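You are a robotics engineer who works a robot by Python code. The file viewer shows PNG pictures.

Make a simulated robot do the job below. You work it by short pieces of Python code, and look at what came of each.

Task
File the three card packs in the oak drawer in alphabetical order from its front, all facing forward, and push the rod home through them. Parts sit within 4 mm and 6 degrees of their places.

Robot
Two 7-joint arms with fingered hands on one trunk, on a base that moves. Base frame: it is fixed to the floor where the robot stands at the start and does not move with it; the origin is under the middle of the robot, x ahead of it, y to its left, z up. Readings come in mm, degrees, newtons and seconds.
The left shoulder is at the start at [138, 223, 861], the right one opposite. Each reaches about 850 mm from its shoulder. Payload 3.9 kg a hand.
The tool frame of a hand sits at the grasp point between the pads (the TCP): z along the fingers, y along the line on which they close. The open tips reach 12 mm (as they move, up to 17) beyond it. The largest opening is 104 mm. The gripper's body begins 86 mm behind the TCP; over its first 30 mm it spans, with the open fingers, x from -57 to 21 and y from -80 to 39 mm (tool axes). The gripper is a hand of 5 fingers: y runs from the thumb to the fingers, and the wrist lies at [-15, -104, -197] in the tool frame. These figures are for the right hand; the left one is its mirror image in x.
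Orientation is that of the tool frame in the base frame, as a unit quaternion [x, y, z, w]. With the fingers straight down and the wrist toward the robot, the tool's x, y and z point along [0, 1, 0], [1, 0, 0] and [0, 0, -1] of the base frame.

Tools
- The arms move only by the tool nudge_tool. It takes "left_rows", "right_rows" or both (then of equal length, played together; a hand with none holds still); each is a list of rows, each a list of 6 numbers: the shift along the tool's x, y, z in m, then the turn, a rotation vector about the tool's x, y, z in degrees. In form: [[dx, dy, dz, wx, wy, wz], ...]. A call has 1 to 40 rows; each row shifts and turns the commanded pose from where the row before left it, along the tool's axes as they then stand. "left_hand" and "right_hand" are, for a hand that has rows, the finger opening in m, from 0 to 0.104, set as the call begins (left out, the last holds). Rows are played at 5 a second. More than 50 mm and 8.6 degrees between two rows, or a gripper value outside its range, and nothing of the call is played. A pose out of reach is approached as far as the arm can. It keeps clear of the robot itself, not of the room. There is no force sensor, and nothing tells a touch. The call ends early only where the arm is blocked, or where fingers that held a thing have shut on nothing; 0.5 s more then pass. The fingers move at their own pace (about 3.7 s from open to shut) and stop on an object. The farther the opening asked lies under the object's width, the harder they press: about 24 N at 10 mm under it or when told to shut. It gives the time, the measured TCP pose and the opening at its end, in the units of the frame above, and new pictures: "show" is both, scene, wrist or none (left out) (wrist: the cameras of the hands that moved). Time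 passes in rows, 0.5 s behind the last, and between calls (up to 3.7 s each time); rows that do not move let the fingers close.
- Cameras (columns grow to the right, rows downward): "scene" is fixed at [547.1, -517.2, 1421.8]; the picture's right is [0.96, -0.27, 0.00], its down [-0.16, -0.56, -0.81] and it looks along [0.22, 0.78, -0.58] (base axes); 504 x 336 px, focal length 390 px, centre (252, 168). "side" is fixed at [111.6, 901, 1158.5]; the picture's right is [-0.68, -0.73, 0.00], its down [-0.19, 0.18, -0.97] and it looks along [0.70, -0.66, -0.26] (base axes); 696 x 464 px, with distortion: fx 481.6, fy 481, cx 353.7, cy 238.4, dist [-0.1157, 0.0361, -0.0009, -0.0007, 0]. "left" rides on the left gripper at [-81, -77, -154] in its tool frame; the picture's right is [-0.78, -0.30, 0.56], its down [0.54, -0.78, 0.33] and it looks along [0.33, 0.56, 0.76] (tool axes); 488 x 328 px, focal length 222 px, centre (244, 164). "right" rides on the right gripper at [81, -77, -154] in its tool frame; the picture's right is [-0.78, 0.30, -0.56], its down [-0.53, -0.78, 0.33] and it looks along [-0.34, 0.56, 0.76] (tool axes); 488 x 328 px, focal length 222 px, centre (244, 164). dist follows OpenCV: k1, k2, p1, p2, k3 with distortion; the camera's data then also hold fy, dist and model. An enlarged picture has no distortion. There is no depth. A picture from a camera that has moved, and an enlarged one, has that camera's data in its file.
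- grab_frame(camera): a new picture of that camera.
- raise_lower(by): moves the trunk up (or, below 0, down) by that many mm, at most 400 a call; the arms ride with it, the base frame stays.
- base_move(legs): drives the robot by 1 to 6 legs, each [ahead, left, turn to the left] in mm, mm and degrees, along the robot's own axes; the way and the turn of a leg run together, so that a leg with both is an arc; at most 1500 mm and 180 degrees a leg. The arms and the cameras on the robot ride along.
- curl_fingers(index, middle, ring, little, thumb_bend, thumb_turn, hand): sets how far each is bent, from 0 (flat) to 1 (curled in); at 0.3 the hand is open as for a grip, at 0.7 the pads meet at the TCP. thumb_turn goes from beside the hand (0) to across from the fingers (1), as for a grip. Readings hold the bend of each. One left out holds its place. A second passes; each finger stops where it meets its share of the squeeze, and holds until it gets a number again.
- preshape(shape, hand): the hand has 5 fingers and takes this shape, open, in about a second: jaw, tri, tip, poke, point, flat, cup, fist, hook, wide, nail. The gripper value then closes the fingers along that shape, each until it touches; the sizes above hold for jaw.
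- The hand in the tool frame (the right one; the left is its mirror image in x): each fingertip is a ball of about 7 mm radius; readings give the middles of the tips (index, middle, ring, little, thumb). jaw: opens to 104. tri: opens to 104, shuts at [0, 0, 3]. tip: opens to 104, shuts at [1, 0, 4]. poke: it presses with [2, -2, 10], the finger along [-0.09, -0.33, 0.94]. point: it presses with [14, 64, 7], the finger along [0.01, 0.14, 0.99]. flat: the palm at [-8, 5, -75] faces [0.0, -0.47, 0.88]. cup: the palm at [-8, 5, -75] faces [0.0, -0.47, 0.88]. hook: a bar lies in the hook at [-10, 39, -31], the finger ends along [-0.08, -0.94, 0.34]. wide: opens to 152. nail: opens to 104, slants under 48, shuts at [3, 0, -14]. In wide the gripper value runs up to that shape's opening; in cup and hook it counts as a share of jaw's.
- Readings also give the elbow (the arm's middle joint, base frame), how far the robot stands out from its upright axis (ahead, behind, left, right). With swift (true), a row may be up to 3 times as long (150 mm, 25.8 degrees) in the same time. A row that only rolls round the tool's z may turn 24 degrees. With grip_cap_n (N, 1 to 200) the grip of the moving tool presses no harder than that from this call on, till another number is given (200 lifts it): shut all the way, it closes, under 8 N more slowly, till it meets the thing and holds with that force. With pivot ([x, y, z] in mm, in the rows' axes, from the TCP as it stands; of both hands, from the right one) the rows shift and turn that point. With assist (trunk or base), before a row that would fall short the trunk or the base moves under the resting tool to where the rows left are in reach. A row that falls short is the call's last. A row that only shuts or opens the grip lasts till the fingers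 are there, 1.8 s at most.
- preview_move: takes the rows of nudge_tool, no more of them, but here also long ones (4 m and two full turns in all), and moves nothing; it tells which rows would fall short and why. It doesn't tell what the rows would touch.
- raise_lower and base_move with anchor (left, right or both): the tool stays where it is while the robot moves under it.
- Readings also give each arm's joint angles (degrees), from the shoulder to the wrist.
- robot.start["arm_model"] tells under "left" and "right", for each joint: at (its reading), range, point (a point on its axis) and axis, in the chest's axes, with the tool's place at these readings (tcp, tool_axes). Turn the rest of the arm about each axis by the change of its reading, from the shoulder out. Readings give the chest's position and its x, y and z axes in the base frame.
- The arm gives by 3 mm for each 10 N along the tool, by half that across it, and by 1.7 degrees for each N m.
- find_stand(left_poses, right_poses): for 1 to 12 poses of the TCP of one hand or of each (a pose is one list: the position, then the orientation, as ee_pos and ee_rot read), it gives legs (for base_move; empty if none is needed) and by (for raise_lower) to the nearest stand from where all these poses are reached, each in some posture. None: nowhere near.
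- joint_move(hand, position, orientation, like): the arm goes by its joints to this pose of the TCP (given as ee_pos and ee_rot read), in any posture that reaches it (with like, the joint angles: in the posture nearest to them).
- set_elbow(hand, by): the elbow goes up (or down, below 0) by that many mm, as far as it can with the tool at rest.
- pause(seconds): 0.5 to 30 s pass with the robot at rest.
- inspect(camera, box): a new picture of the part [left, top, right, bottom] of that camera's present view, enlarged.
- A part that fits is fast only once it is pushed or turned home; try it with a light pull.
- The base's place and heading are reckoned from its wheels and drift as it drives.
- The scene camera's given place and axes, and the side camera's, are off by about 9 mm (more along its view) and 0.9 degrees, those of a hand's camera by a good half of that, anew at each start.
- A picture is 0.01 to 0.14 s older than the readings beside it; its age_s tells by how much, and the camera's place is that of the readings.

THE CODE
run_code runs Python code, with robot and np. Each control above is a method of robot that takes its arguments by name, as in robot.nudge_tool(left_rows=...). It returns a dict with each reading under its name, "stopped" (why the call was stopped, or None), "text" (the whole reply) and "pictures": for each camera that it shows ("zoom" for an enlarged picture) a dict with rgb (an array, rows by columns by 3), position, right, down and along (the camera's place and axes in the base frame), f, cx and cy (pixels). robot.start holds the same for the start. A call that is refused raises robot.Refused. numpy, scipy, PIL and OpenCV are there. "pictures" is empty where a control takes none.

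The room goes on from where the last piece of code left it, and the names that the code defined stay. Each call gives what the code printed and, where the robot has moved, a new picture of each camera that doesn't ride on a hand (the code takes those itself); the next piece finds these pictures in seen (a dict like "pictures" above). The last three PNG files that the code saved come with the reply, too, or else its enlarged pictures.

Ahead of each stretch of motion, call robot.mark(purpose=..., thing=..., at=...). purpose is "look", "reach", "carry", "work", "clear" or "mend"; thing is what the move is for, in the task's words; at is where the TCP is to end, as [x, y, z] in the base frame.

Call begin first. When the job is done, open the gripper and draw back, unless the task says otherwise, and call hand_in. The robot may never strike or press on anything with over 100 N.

Request:
begin()

```text
The code runs in /workdir/runs/start0.
time: 0.0
left_ee_pos: [466.3, 329.8, 1027.6]
left_ee_rot: [0.707, 0.708, -0.001, 0.0]
left_width: 103.9
left_shape: jaw
left_bend: [0.3, 0.3, 0.3, 0.3, 0.3, 0.97]
left_fingertips: [[-6.5, 57.6, 2.8], [11.3, 58.9, 4.0], [27.7, 59.6, -0.1], [42.9, 57.4, -19.3], [0.0, -59.4, 1.5]]
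left_joint angles: [160.9, 60.9, -69.7, 97.8, 97.4, -115.4, 39.3]
left_elbow: [258.6, 500.1, 988.3]
right_ee_pos: [433.7, -55.3, 1020.8]
right_ee_rot: [0.707, 0.707, 0.0, -0.001]
right_width: 103.6
right_shape: jaw
right_bend: [0.3, 0.3, 0.3, 0.3, 0.3, 0.97]
right_fingertips: [[6.1, 58.5, 2.6], [-10.3, 59.0, 3.9], [-27.8, 59.3, 0.2], [-43.3, 56.9, -18.2], [0.0, -59.0, 2.0]]
right_joint angles: [160.1, 23.3, -65.3, 100.7, 101.4, -115.3, 81.2]
right_elbow: [358.7, -336.7, 1074.0]
trunk travel left (down, up): [-25.0, 367.0]
robot x, y, heading: [1.6, -0.1, -0.0]
stands out: [542.0, 462.0, 574.0, 406.0]
chest position: [105.4, 0.8, 878.3]
chest axes: [[0.8892, -0.0006, -0.4576], [0.0, 1.0, -0.0012], [0.4576, 0.0011, 0.8892]]
at 0 s; pictures: scene, side
```

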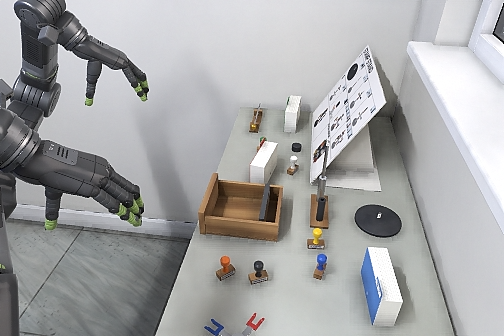

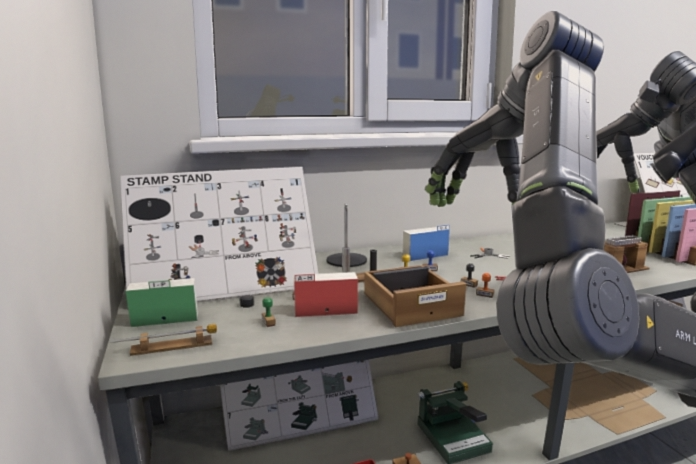

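```python
import cv2, json
from PIL import Image
print(robot.start.keys())
print(robot.start['arm_model'])
def sv(p,name):
    Image.fromarray(np.asarray(p['rgb']).astype(np.uint8)).save(name)
r=robot.inspect(camera='side',box=[110,255,250,365]); z1=r['pictures']['zoom']; print(r['text']); print({k:v for k,v in z1.items() if k!='rgb'}, z1['rgb'].shape)
r=robot.inspect(camera='side',box=[280,240,480,340]); z2=r['pictures']['zoom']
r=robot.inspect(camera='scene',box=[185,130,345,250]); z3=r['pictures']['zoom']
```

```text
dict_keys(['stopped', 'text', 'time', 'left_ee_pos', 'left_ee_rot', 'left_width', 'left_shape', 'left_bend', 'left_fingertips', 'left_joint angles', 'left_elbow', 'right_ee_pos', 'right_ee_rot', 'right_width', 'right_shape', 'right_bend', 'right_fingertips', 'right_joint angles', 'right_elbow', 'trunk travel left (down, up)', 'robot x, y, heading', 'stands out', 'chest position', 'chest axes', 'pictures', 'arm_model'])
{'left': {'at': [160.89, 60.85, -69.74, 97.78, 97.39, -115.38, 39.25], 'range': [[-66.0, 170.0], [-23.0, 147.0], [-147.0, 147.0], [2.0, 144.0], [-164.0, 164.0], [-115.0, 115.0], [-172.0, 172.0]], 'point': [[37.0, 152.5, -0.1], [37.0, 222.0, -0.1], [52.4, 307.8, 45.3], [87.3, 498.8, 168.9], [82.3, 459.5, 259.5], [65.4, 341.9, 427.3], [115.0, 342.0, 403.5]], 'axis': [[0.0006, -1.0, -0.0011], [-0.9459, -0.0009, 0.3244], [-0.1575, -0.8729, -0.4617], [0.9856, -0.1681, -0.0184], [0.0823, 0.5719, -0.8162], [-0.2733, -0.7746, -0.5703], [-0.9012, -0.0011, 0.4334]], 'slides': [False, False, False, False, False, False, False], 'tcp': [248.7, 327.1, 300.0], 'tool_axes': [[-0.0012, 1.0, 0.0001], [0.8885, 0.001, 0.4589], [0.4589, 0.0007, -0.8885]]}, 'right': {'at': [160.14, 23.35, -65.3, 100.75, 101.38, -115.3, 81.21], 'range': [[-66.0, 170.0], [-23.0,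 147.0], [-147.0, 147.0], [2.0, 144.0], [-164.0, 164.0], [-115.0, 115.0], [-172.0, 172.0]], 'point': [[37.2, -154.6, -0.5], [37.2, -224.1, -0.6], [67.6, -263.1, 84.4], [133.1, -337.5, 292.1], [106.7, -255.8, 341.0], [39.7, -72.2, 405.0], [89.3, -72.2, 381.2]], 'axis': [[0.0006, -1.0, -0.0011], [0.9416, 0.0009, -0.3367], [0.3094, -0.3971, 0.8641], [-0.911, -0.3843, 0.1496], [-0.3256, 0.8929, 0.3111], [0.4279, -0.1542, 0.8906], [0.9014, 0.001, -0.433]], 'slides': [False, False, False, False, False, False, False], 'tcp': [223.1, -57.0, 277.8], 'tool_axes': [[-0.0003, 1.0, 0.0017], [0.8883, -0.0006, 0.4593], [0.4593, 0.0017, -0.8883]]}}
4.00 times; it has an f, cx and cy of its own
{'position': array([ 111.6,  901. , 1158.5]), 'right': array([-0.6832, -0.7302,  0.    ]), 'down': array([-0.1906,  0.1784, -0.9653]), 'along': array([ 0.7049, -0.6596, -0.261 ]), 'f': 1927.6, 'cx': 1062.0, 'cy': -67.1, 'age_s': 0.026} (460, 696, 3)
at 0 s; pictures: 002_zoom.png, 003_zoom.png, 004_zoom.png
```

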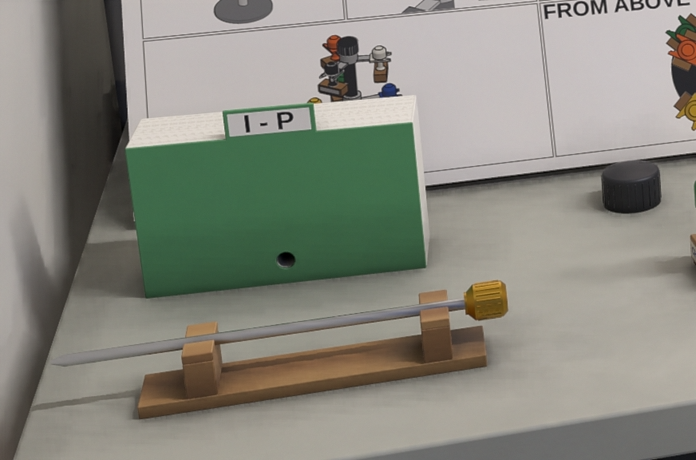

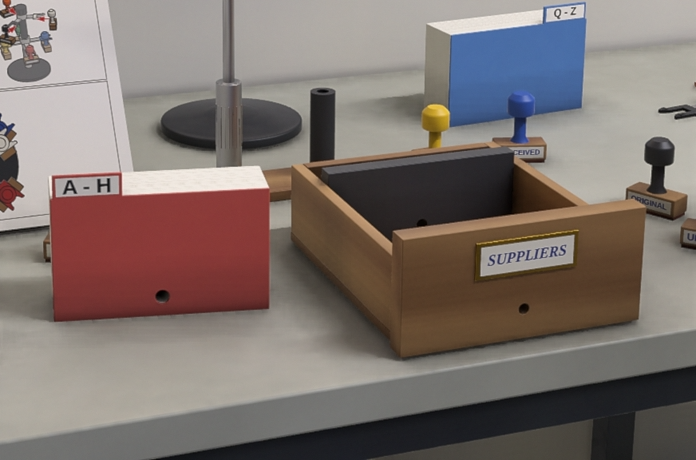

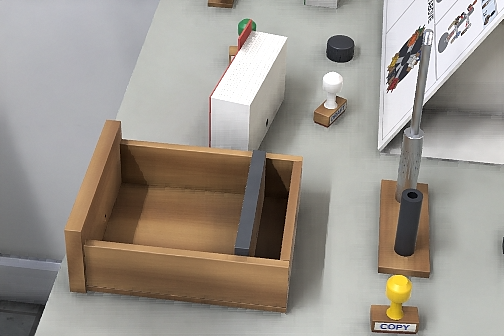

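```python
L0=robot.grab_frame(camera='left')['pictures']['left']; R0=robot.grab_frame(camera='right')['pictures']['right']
def info(p): print({k:(np.round(v,4) if k!='model' else v) for k,v in p.items() if k!='rgb'})
info(L0); info(R0)
def svb(p,name,s=2):
    im=Image.fromarray(np.asarray(p['rgb']).astype(np.uint8)); im=im.resize((im.width*s,im.height*s),Image.LANCZOS); im.save(name)
svb(L0,'l.png'); svb(R0,'r.png')
S0=robot.grab_frame(camera='scene')['pictures']['scene']; D0=robot.grab_frame(camera='side')['pictures']['side']
info(S0); info(D0)
svb(S0,'s.png')
```

```text
{'position': array([ 388.3,  247.8, 1180.9]), 'right': array([-0.2967, -0.7768, -0.5554]), 'down': array([-0.7775,  0.5341, -0.3318]), 'along': array([ 0.5543,  0.3335, -0.7626]), 'f': np.float64(222.4), 'cx': np.float64(244.0), 'cy': np.float64(164.0), 'age_s': np.float64(0.03)}
{'position': array([ 356.6,   27.1, 1174.8]), 'right': array([ 0.2959, -0.7755,  0.5578]), 'down': array([-0.7775, -0.5346, -0.331 ]), 'along': array([ 0.5549, -0.3358, -0.7611]), 'f': np.float64(222.4), 'cx': np.float64(244.0), 'cy': np.float64(164.0), 'age_s': np.float64(0.029)}
{'position': array([ 547.1, -517.2, 1421.8]), 'right': array([ 0.9627, -0.2706,  0.    ]), 'down': array([-0.1581, -0.5624, -0.8116]), 'along': array([ 0.2196,  0.7814, -0.5842]), 'f': np.float64(390.3), 'cx': np.float64(252.0), 'cy': np.float64(168.0), 'age_s': np.float64(0.025)}
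{'position': array([ 111.6,  901. , 1158.5]), 'right': array([-0.6832, -0.7302,  0.    ]), 'down': array([-0.1906,  0.1784, -0.9653]), 'along': array([ 0.7049, -0.6596, -0.261 ]), 'f': np.float64(481.6), 'cx': np.float64(353.7), 'cy': np.float64(238.4), 'fy': np.float64(481.0), 'dist': array([-0.1157,  0.0361, -0.0009, -0.0007,  0.    ]), 'model': 'radial', 'age_s': np.float64(0.026)}
at 0 s; pictures: l.png, r.png, s.png
```

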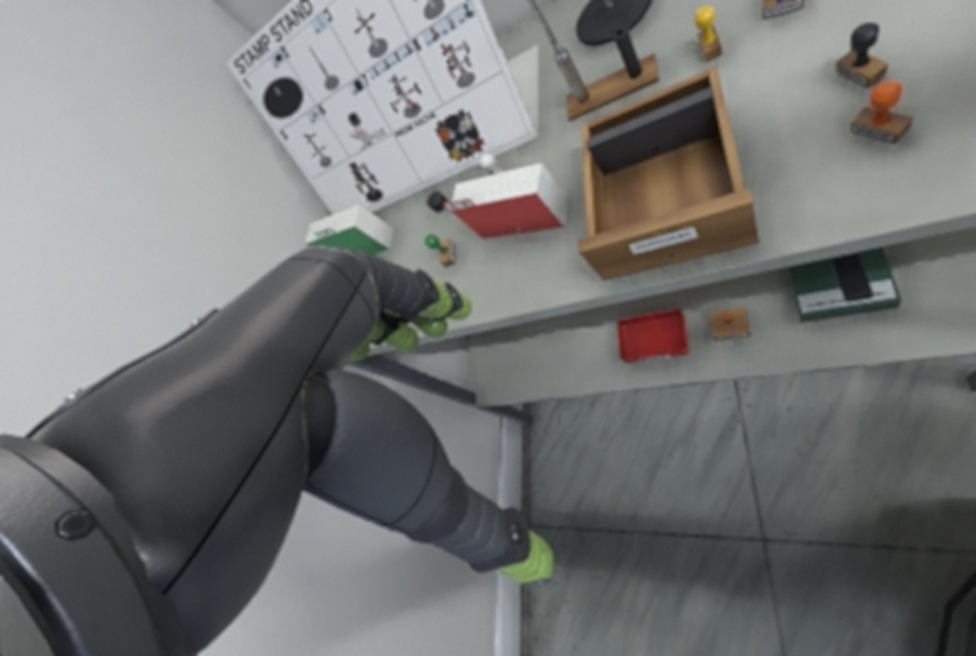

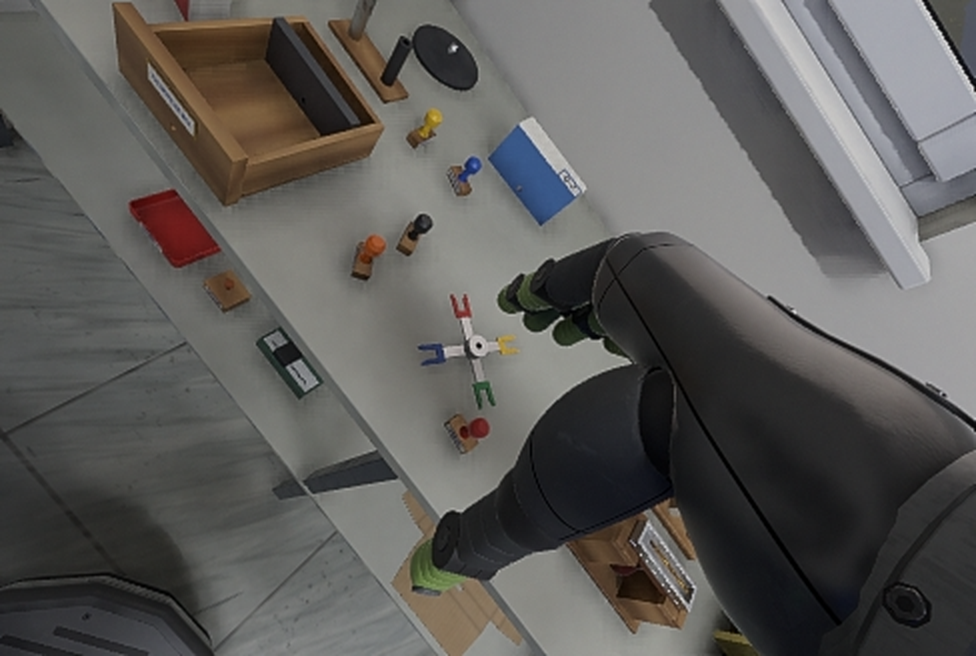

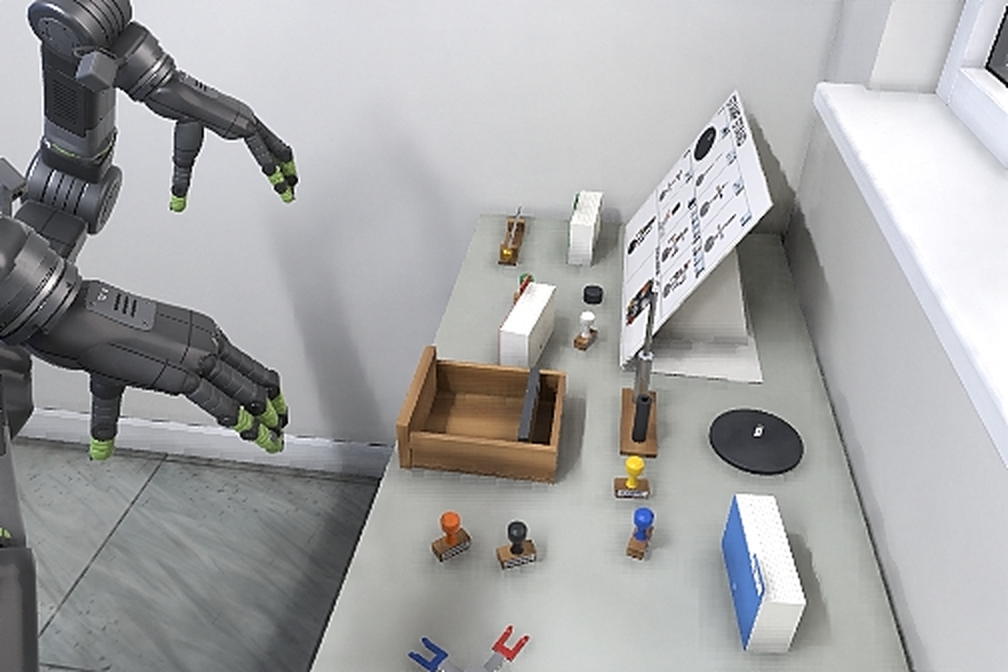

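```python
from PIL import ImageDraw
Z={}
def zoom(cam,box,name,s=2,save=True,grid=False):
    p=robot.inspect(camera=cam,box=[int(b) for b in box])['pictures']['zoom']; p['cam']=cam; Z[name]=p
    if save: show(name,s)
    return p
def show(name,s=2,pts=None,lines=None,fn=None):
    p=Z[name]
    im=Image.fromarray(np.asarray(p['rgb']).astype(np.uint8)); im=im.resize((int(im.width*s),int(im.height*s)),Image.BICUBIC)
    d=ImageDraw.Draw(im)
    if pts is not None:
        for u,v in pts:
            u=u*s;v=v*s; d.line([u-5,v,u+5,v],fill=(255,0,255)); d.line([u,v-5,u,v+5],fill=(255,0,255))
    if lines is not None:
        for a,b in lines: d.line([a[0]*s,a[1]*s,b[0]*s,b[1]*s],fill=(0,255,255))
    im.save(fn or name+'.png')
for n,c,b in [('s_dr','scene',[190,168,298,248]),('d_dr','side',[356,258,472,334]),('r_dr','right',[48,0,200,106])]:
    p=zoom(c,b,n); print(n,p['rgb'].shape,p['f'],p['cx'],p['cy'])
```

```text
s_dr (336, 504, 3) 1639.1 285.6 0.0
d_dr (460, 696, 3) 2853.2 -14.0 -115.6
r_dr (328, 488, 3) 688.3 615.3 507.5
at 0 s; pictures: s_dr.png, d_dr.png, r_dr.png
```

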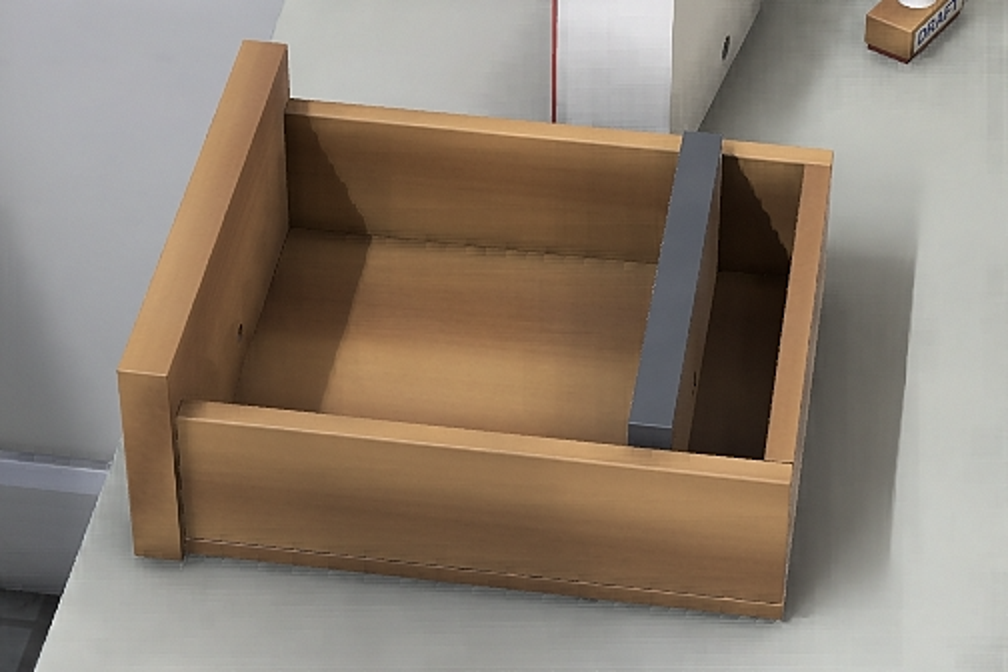

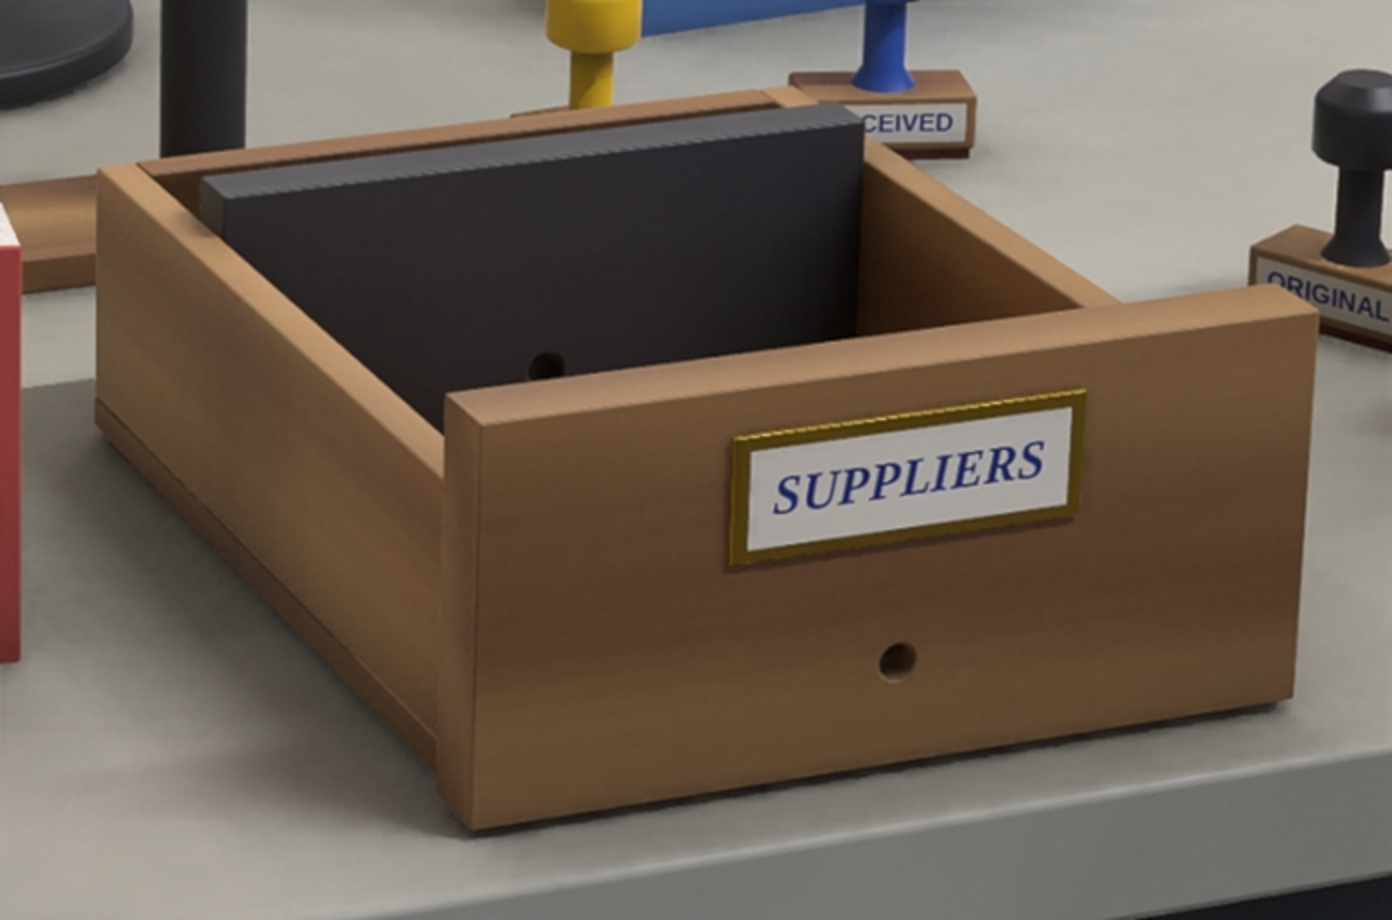

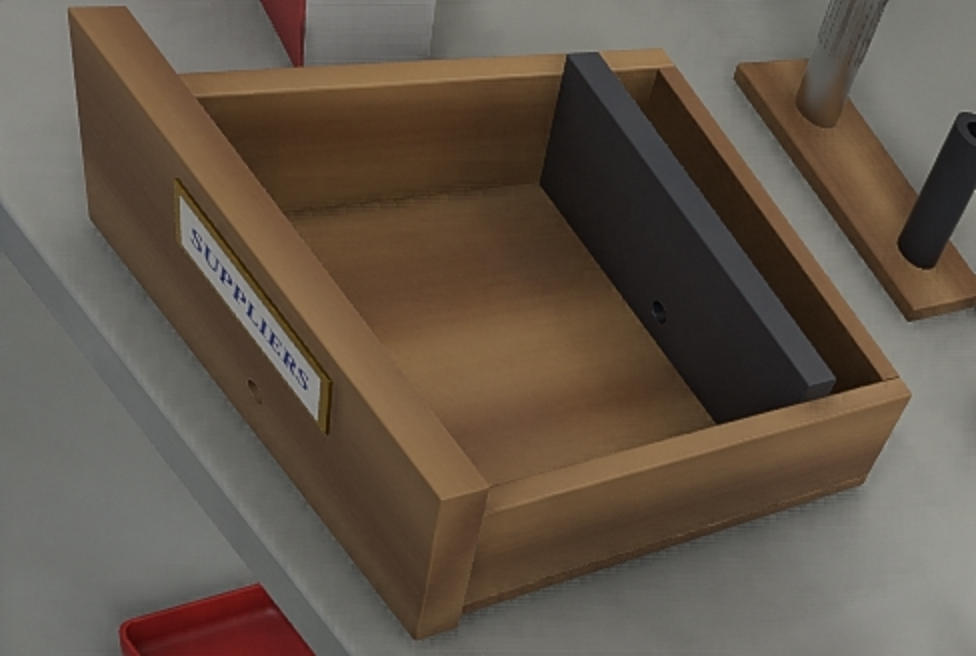

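```python
for n,c,b in [('l_dr','left',[250,28,420,142]),('l_red','left',[205,66,297,128]),('s_red','scene',[222,132,306,188])]:
    p=zoom(c,b,n); print(n,p['rgb'].shape,p['f'],p['cx'],p['cy'])
```

```text
l_dr (328, 488, 3) 638.5 -17.2 390.8
l_red (328, 488, 3) 1176.8 207.0 518.5
s_red (336, 504, 3) 2341.5 180.0 216.0
at 0 s; pictures: l_dr.png, l_red.png, s_red.png
```

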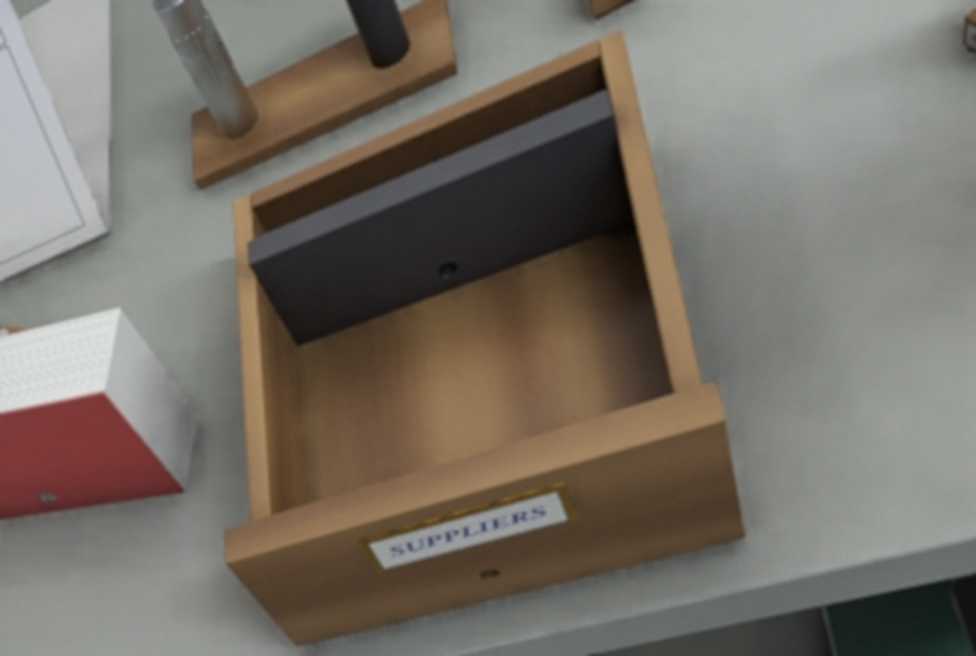

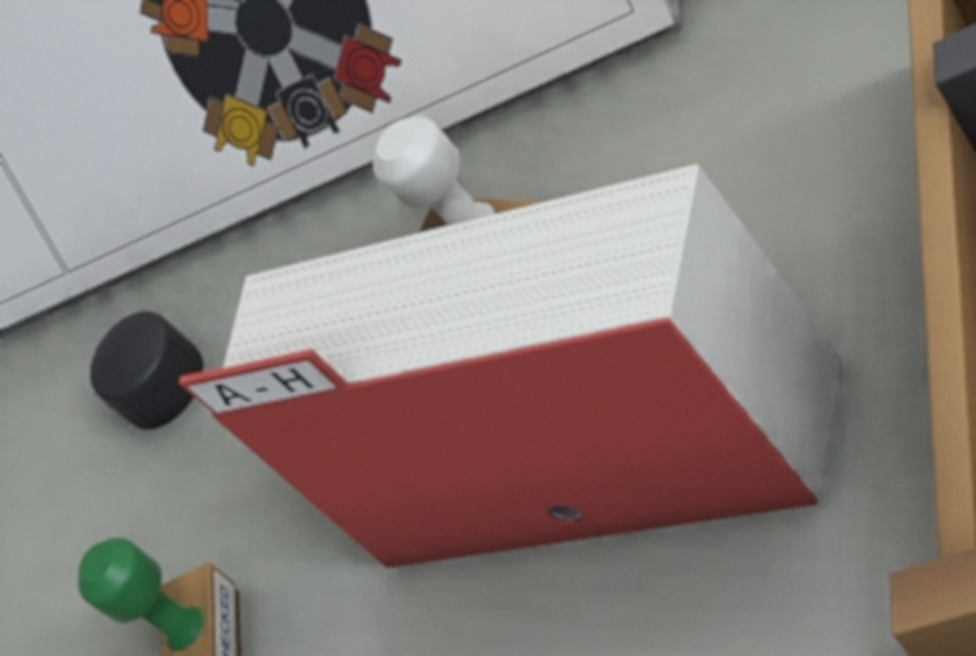

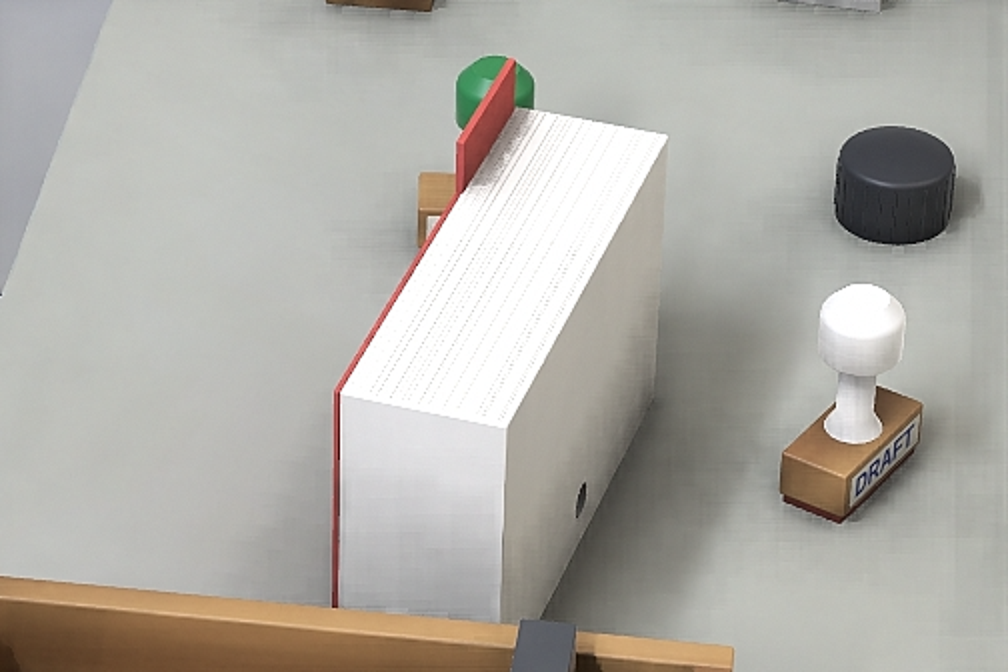

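```python
for n,c,b in [('d_red','side',[268,255,384,332]),('d_blue','side',[370,206,486,283]),('s_blue','scene',[315,240,453,332])]:
    p=zoom(c,b,n); print(n,p['rgb'].shape,p['f'],p['cx'],p['cy'])
```

```text
d_red (460, 696, 3) 2844.5 513.1 -98.5
d_blue (460, 696, 3) 2844.5 -95.1 193.1
s_blue (336, 504, 3) 1425.3 -230.1 -263.0
at 0 s; pictures: d_red.png, d_blue.png, s_blue.png
```

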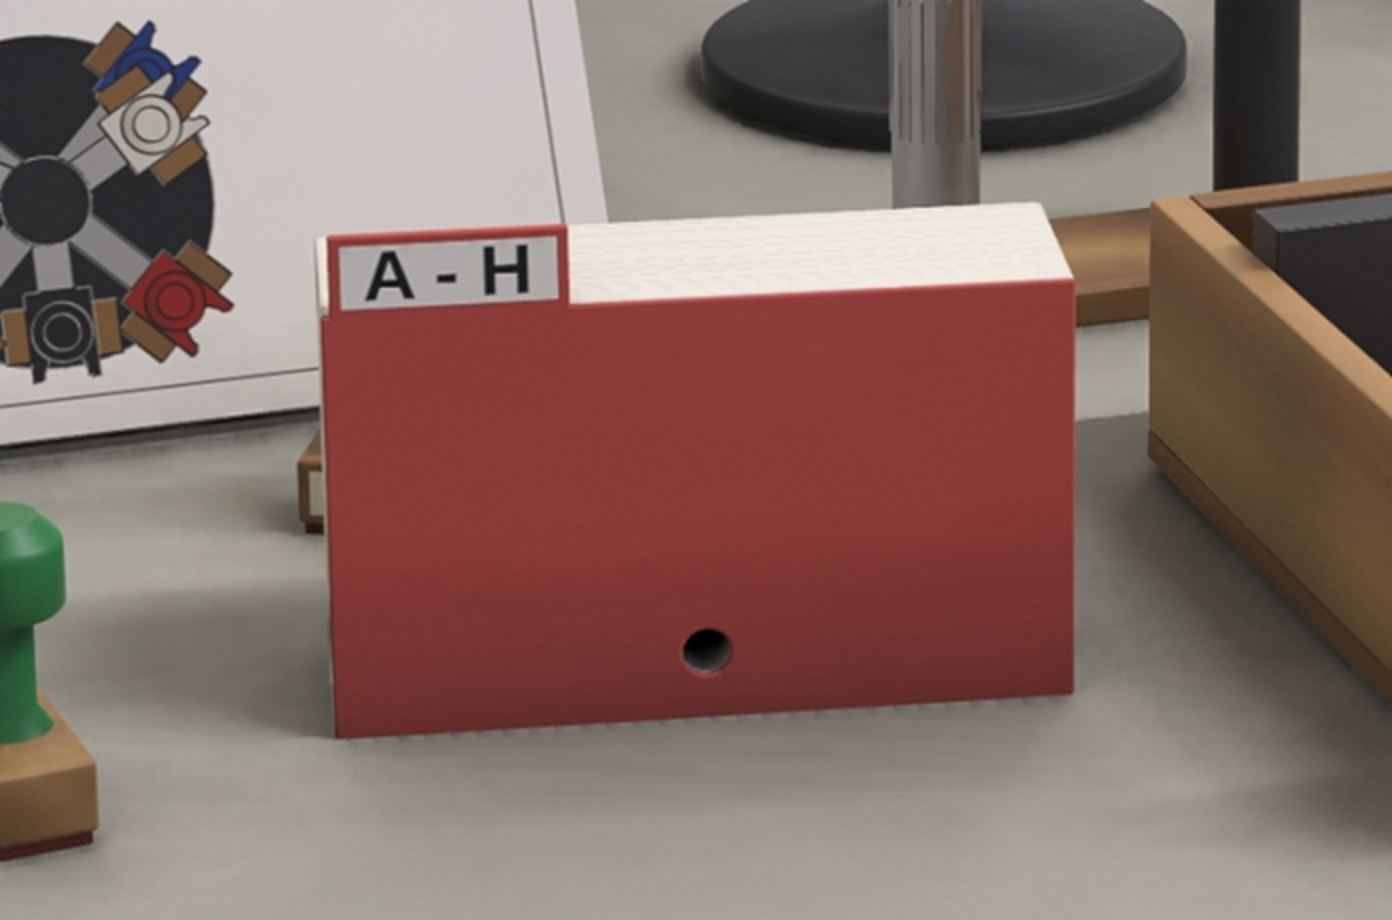

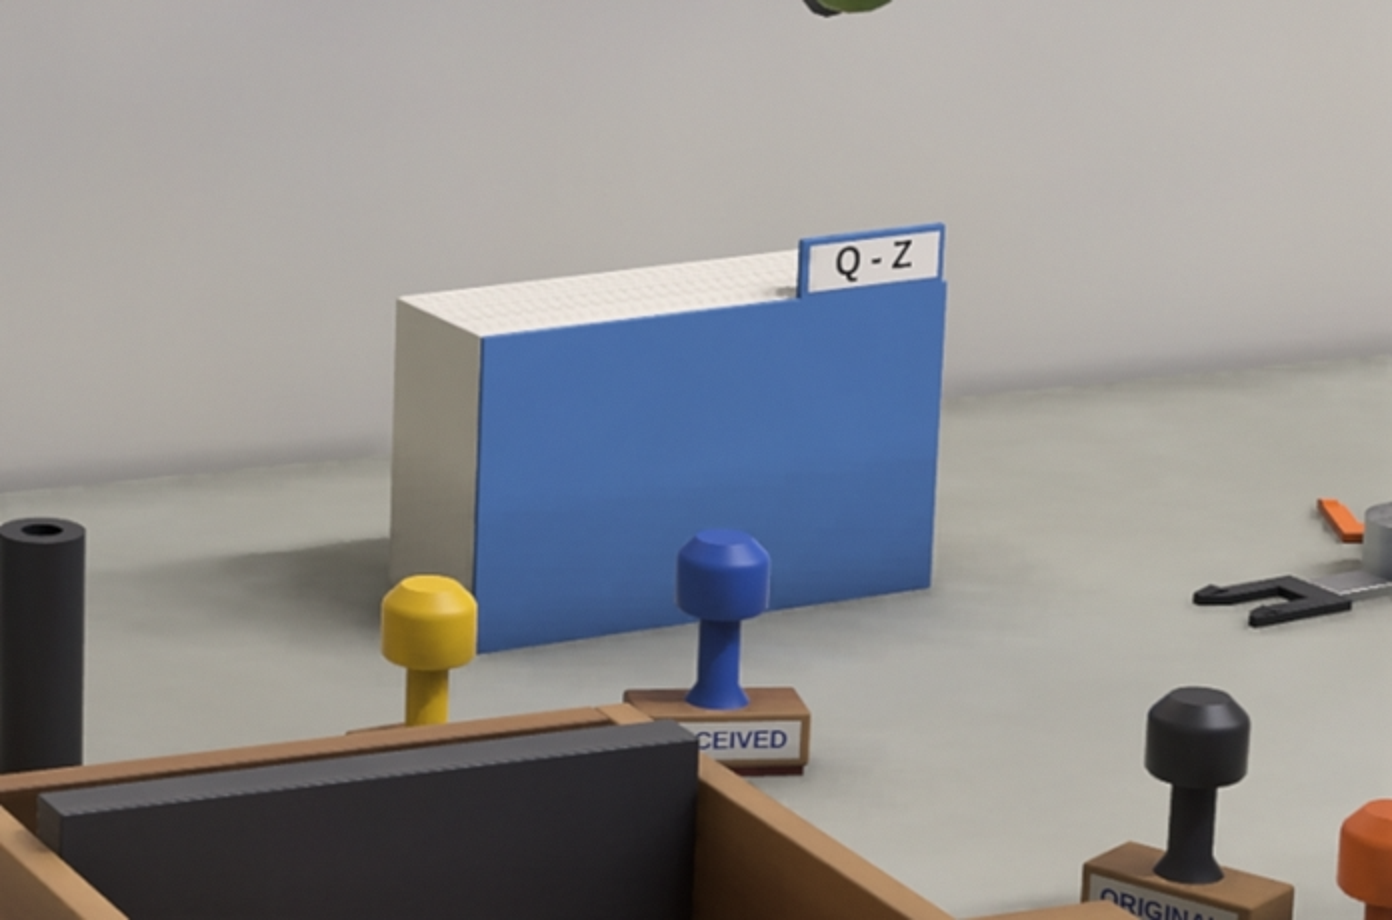

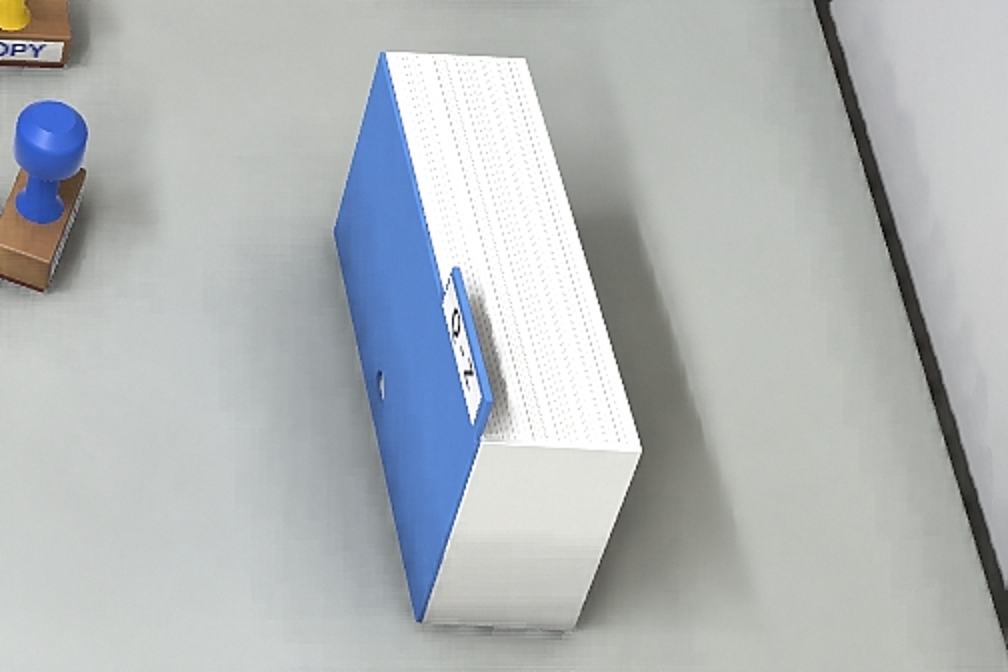

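```python
for n,c,b in [('r_blue','right',[222,52,318,116]),('s_green','scene',[234,86,318,142]),('d_green','side',[106,274,230,358])]:
    p=zoom(c,b,n); print(n,p['rgb'].shape,p['f'],p['cx'],p['cy'])
```

```text
r_blue (328, 488, 3) 1130.8 111.8 570.7
s_green (336, 504, 3) 2341.5 108.0 492.0
d_green (460, 696, 3) 2505.3 1340.3 -187.1
at 0 s; pictures: r_blue.png, s_green.png, d_green.png
```

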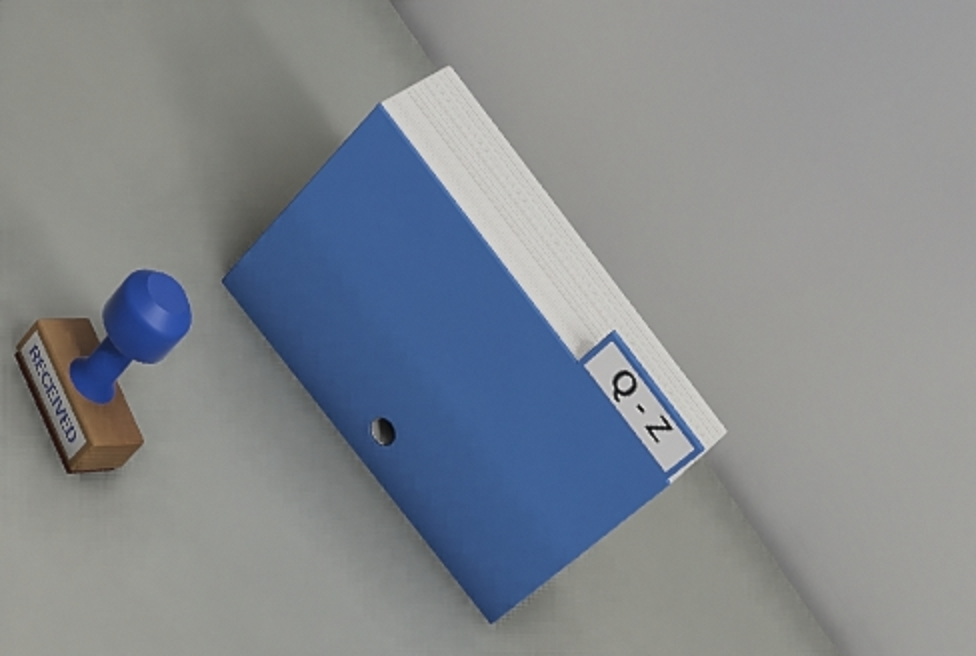

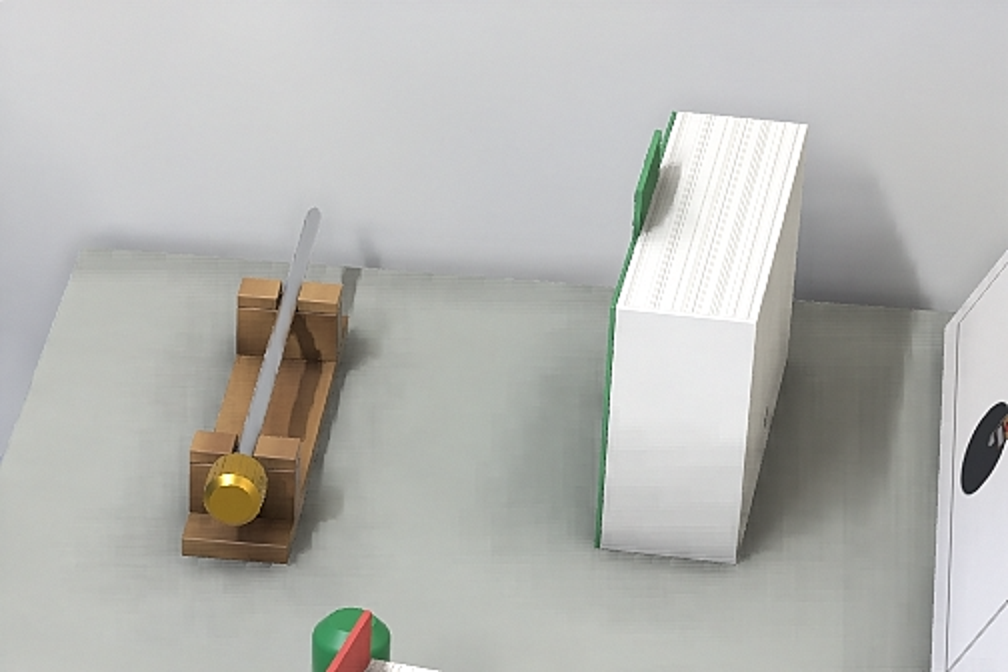

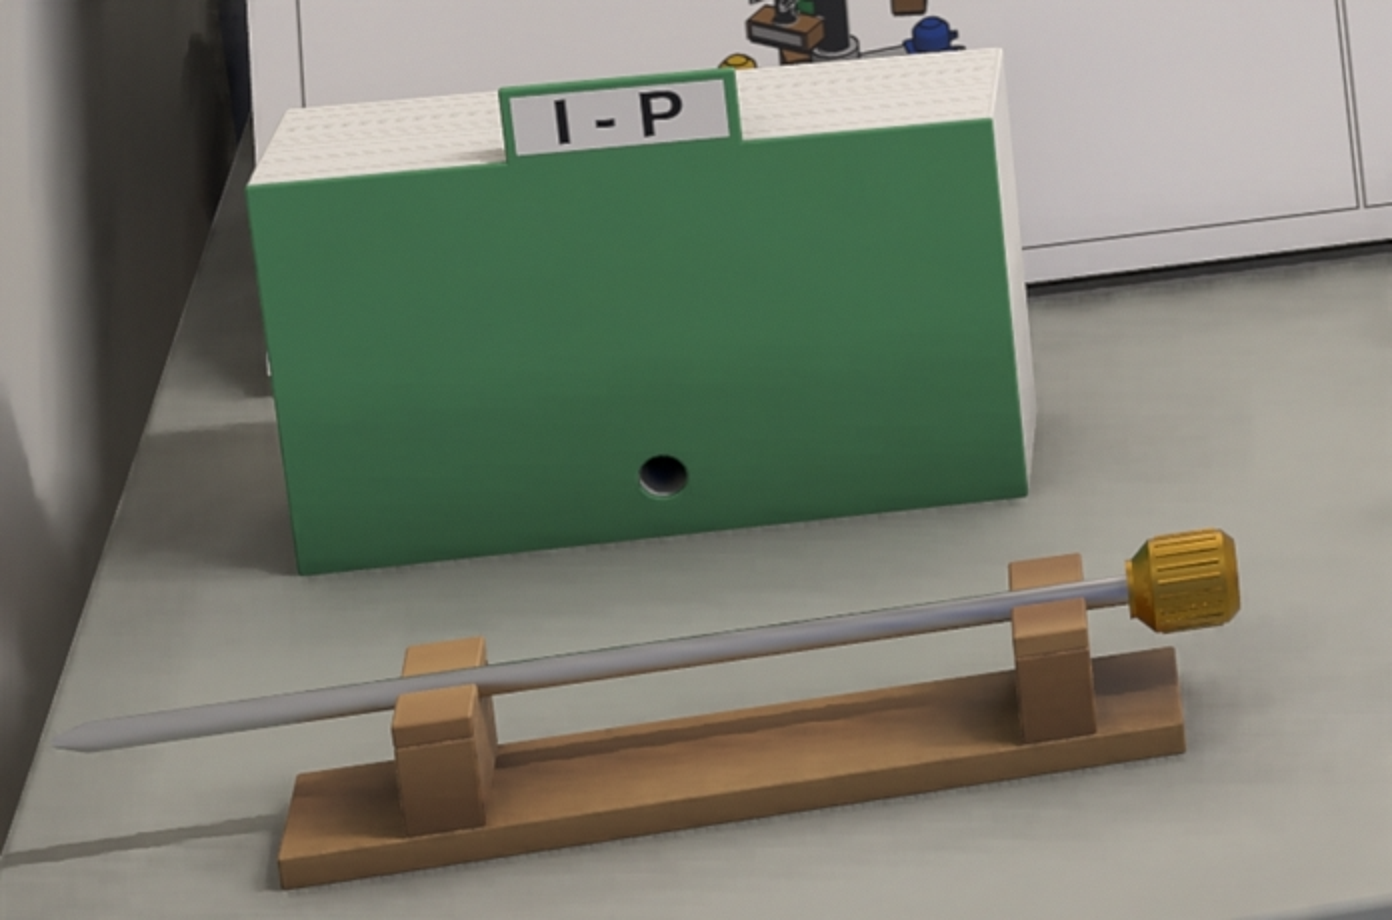

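```python
from scipy.spatial.transform import Rotation as Rot
from scipy.optimize import least_squares
st=robot.start
def T_of(r,h): return np.array(r[h+'_ee_pos'],float), Rot.from_quat(r[h+'_ee_rot']).as_matrix()
OBS=[]
def add(img,obj,d,s=2.0,w=1.0):
    for k,uv in d.items(): OBS.append((img,obj,k,np.array(uv,float)/s,w))
add('s_dr','dr',dict(FTL=(243,41),BTL=(287,44),FTR=(118,372),BTR=(167,376),FBR=(135,555),BBR=(183,559),wRfo=(178,416),wRfi=(183,401),wRbo=(790,485),wRbb=(782,618),wLbo=(833,151),wLfo=(289,98),wLfi=(285,113),fFL=(684,131),fBL=(722,134),fFR=(628,424),fBR=(672,428),flL=(290,228),holeI=(240,330)))
add('d_dr','dr',dict(FTL=(481,425),BTL=(446,394),FTR=(1318,311),BTR=(1272,284),FBL=(472,830),FBR=(1293,696),hole=(897,661),wLbo=(99,167),wLbb=(96,424),wRbo=(793,86),fFL=(222,197),fBL=(202,178),fFR=(864,121),fBR=(836,104),fhole=(546,367)))
add('r_dr','dr',dict(FTL=(69,8),BTL=(124,6),FTR=(441,499),BTR=(488,488),FBR=(416,639),BBR=(458,626),FBL=(90,217),hole=(254,391),fFL=(567,54),fBL=(598,52),fFR=(808,386),fBR=(836,379),fbL=(540,183),fhole=(659,312),wRbo=(911,394),wRbb=(863,483),wLbo=(662,49)))
add('l_dr','dr',dict(FTL=(227,564),BTL=(225,530),FTR=(724,419),BTR=(717,382),FBL=(298,645),FBR=(745,536),hole=(489,574),fFL=(251,264),fBL=(249,241),fFR=(614,114),fBR=(607,89),fbL=(299,344),fhole=(448,270),wLbo=(234,201),wRbo=(622,31)))
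add('l_red','red',dict(TFR=(671,320),TBR=(697,165),TBL=(246,276),TFL=(213,414),BFL=(387,567),BFR=(818,502),hole=(565,513)))
add('s_red','red',dict(TFR=(335,391),TBR=(507,428),TBL=(667,135),holeB=(581,499)))
add('d_red','red',dict(TFL=(323,318),TFR=(1075,279),BFL=(336,738),BFR=(1074,693),TBR=(1040,202),TBL=(316,238),hole=(708,652)))
add('d_blue','blue',dict(TFL=(482,337),TBL=(398,299),TFR=(946,281),BFR=(930,586),BFL=(477,653)))
add('s_blue','blue',dict(TFL=(382,52),TBL=(525,58),TBR=(641,450),TFR=(480,441),BFR=(418,622),BBR=(576,628),BFL=(334,232),hole=(381,385)))
add('r_blue','blue',dict(TFL=(380,104),TBL=(450,66),TBR=(726,431),TFR=(669,484),BFR=(491,624),BFL=(222,281),hole=(383,431)))
add('s_green','green',dict(TFL=(672,112),TBL=(807,124),TBR=(755,322),TFR=(612,309),BFR=(596,547),BBR=(736,562)))
add('d_green','green',dict(TFL=(247,186),TFR=(992,119),BFR=(1028,495),BFL=(300,575),TBL=(289,110),TBR=(1002,48),hole=(663,476)))
P0=dict(zt=750,dr_x=650,dr_y=150,dr_a=0,FW=160,FH=76,FT=15,OW=150,IW=134,WH=60,DL=180,fa=135,fT=10,fH=66,fW=132,fl=6,hz=20,
 W=127,H=76,red_T=36,green_T=36,blue_T=36,ph=12,red_x=750,red_y=330,red_a=0,green_x=850,green_y=600,green_a=0,blue_x=900,blue_y=-100,blue_a=0)
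for c in ['scene','side','left','right']:
    for i in range(6): P0[f'{c}{i}']=0.
def camTR(p,P):
    c=p['cam']; R=np.array([p['right'],p['down'],p['along']]).T
    u,_,vt=np.linalg.svd(R); R=u@vt
    t=np.array(p['position'])+R@np.array([P[c+'0'],P[c+'1'],P[c+'2']])
    R=R@Rot.from_rotvec(np.radians([P[c+'3'],P[c+'4'],P[c+'5']])).as_matrix()
    return t,R
def proj(p,X,P):
    t,R=camTR(p,P); q=(np.atleast_2d(X)-t)@R
    uv=np.c_[p['f']*q[:,0]/q[:,2]+p['cx'],p['f']*q[:,1]/q[:,2]+p['cy']]
    return uv[0] if np.ndim(X)==1 else uv
def ray(p,uv,P):
    t,R=camTR(p,P); d=R@np.array([(uv[0]-p['cx'])/p['f'],(uv[1]-p['cy'])/p['f'],1]); return t,d/np.linalg.norm(d)
def Rz(a): return Rot.from_euler('z',a,degrees=True).as_matrix()
def drpts(P):
    FW,FH,FT,OW,IW,WH,DL,fa,fT,fH,fW,fl,hz=[P[k] for k in 'FW FH FT OW IW WH DL fa fT fH fW fl hz'.split()]
    return dict(FTL=(0,FW/2,FH),BTL=(FT,FW/2,FH),FTR=(0,-FW/2,FH),BTR=(FT,-FW/2,FH),FBR=(0,-FW/2,0),BBR=(FT,-FW/2,0),FBL=(0,FW/2,0),
      wRfo=(FT,-OW/2,WH),wRfi=(FT,-IW/2,WH),wLfo=(FT,OW/2,WH),wLfi=(FT,IW/2,WH),wRbo=(DL,-OW/2,WH),wLbo=(DL,OW/2,WH),wRbb=(DL,-OW/2,0),wLbb=(DL,OW/2,0),
      fFL=(fa,fW/2,fH),fFR=(fa,-fW/2,fH),fBL=(fa+fT,fW/2,fH),fBR=(fa+fT,-fW/2,fH),fbL=(fa,fW/2,fl),fbR=(fa,-fW/2,fl),flL=(FT,IW/2,fl),hole=(0,0,hz),holeI=(FT,0,hz),fhole=(fa,0,hz))
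def pkpts(P,o):
    W,H,T,ph=P['W'],P['H'],P[o.rstrip('0123456789')+'_T'],P['ph']
    d=dict(hole=(-T/2,0,ph),holeB=(T/2,0,ph))
    for a,z in (('T',H),('B',0)):
        for b,x in (('F',-T/2),('B',T/2)):
            for c,y in (('L',W/2),('R',-W/2)): d[a+b+c]=(x,y,z)
    return d
def world(P,o,k):
    loc=drpts(P)[k] if o.startswith('dr') else pkpts(P,o)[k]
    return Rz(P[o+'_a'])@np.array(loc)+np.array([P[o+'_x'],P[o+'_y'],P['zt']])
def solve(P0):
    ks=list(P0)
    def f(x):
        P=dict(zip(ks,x)); r=[]
        for img,o,k,uv,w in OBS: r+=list((proj(Z[img],world(P,o,k),P)-uv)*w/0.7)
        for c in ['scene','side','left','right']:
            s=1 if c in('scene','side') else 0.55
            r+=[P[c+'0']/(5*s),P[c+'1']/(5*s),P[c+'2']/(8*s)]+[P[c+str(i)]/(0.52*s) for i in (3,4,5)]
        return np.array(r)
    s=least_squares(f,[P0[k] for k in ks],x_scale='jac')
    C=np.linalg.pinv(s.jac.T@s.jac)
    return dict(zip(ks,s.x)),dict(zip(ks,np.sqrt(np.diag(C)))),s.fun
P,SD,res=solve(P0)
for k in P: print(k,round(P[k],2),'+-',round(SD[k],2),end=' | ')
print('\nrms',np.sqrt(np.mean(res**2)))
for i,ob in enumerate(OBS):
    e=res[2*i:2*i+2]
    if np.hypot(*e)>2: print(ob[:3],e.round(1))
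```

```text
zt 755.28 +- 3.3 | dr_x 634.09 +- 2.45 | dr_y 210.2 +- 2.07 | dr_a -23.72 +- 0.15 | FW 150.17 +- 0.9 | FH 69.37 +- 0.44 | FT 13.46 +- 0.17 | OW 143.33 +- 0.88 | IW 129.64 +- 1.08 | WH 51.78 +- 0.35 | DL 180.49 +- 1.09 | fa 136.21 +- 0.83 | fT 11.33 +- 0.24 | fH 59.9 +- 0.39 | fW 128.0 +- 0.78 | fl 6.62 +- 0.43 | hz 18.77 +- 0.22 | W 125.46 +- 0.76 | H 74.51 +- 0.46 | red_T 39.57 +- 0.32 | green_T 39.26 +- 0.37 | blue_T 39.24 +- 0.33 | ph 11.23 +- 0.18 | red_x 814.28 +- 3.21 | red_y 325.44 +- 2.5 | red_a -34.43 +- 0.18 | green_x 996.92 +- 4.26 | green_y 589.97 +- 3.69 | green_a -27.59 +- 0.19 | blue_x 914.82 +- 3.76 | blue_y -120.97 +- 2.89 | blue_a -18.56 +- 0.18 | scene0 -5.25 +- 3.25 | scene1 6.76 +- 2.35 | scene2 -0.03 +- 4.47 | scene3 0.12 +- 0.04 | scene4 0.09 +- 0.14 | scene5 -0.63 +- 0.1 | side0 0.59 +- 3.36 | side1 2.25 +- 2.46 | side2 -3.5 +- 4.82 | side3 -0.09 +- 0.04 | side4 -0.21 +- 0.15 | side5 0.07 +- 0.05 | left0 -1.37 +- 1.96 | left1 -1.41 +- 1.95 | left2 -5.14 +- 2.35 | left3 0.35 +- 0.13 | left4 0.36 +- 0.11 | left5 0.01 +- 0.13 | right0 -0.35 +- 2.0 | right1 -1.82 +- 1.94 | right2 3.21 +- 2.36 | right3 0.09 +- 0.12 | right4 -0.25 +- 0.09 | right5 -0.26 +- 0.13 | 
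rms 0.9257398311752971
('s_dr', 'dr', 'holeI') [0.7 2.8]
('d_dr', 'dr', 'FBR') [0.  2.8]
('d_dr', 'dr', 'hole') [ 0.3 -2.2]
('d_dr', 'dr', 'wLbb') [0.3 3.7]
('d_dr', 'dr', 'fhole') [-0.6  2.3]
('l_red', 'red', 'TBR') [ 1.2 -1.7]
('s_red', 'red', 'TBR') [-0.7 -2.1]
('d_red', 'red', 'BFL') [ 1.  -2.1]
('d_red', 'red', 'BFR') [ 0.5 -3.4]
at 0 s; pictures: none, as the robot has not moved
```

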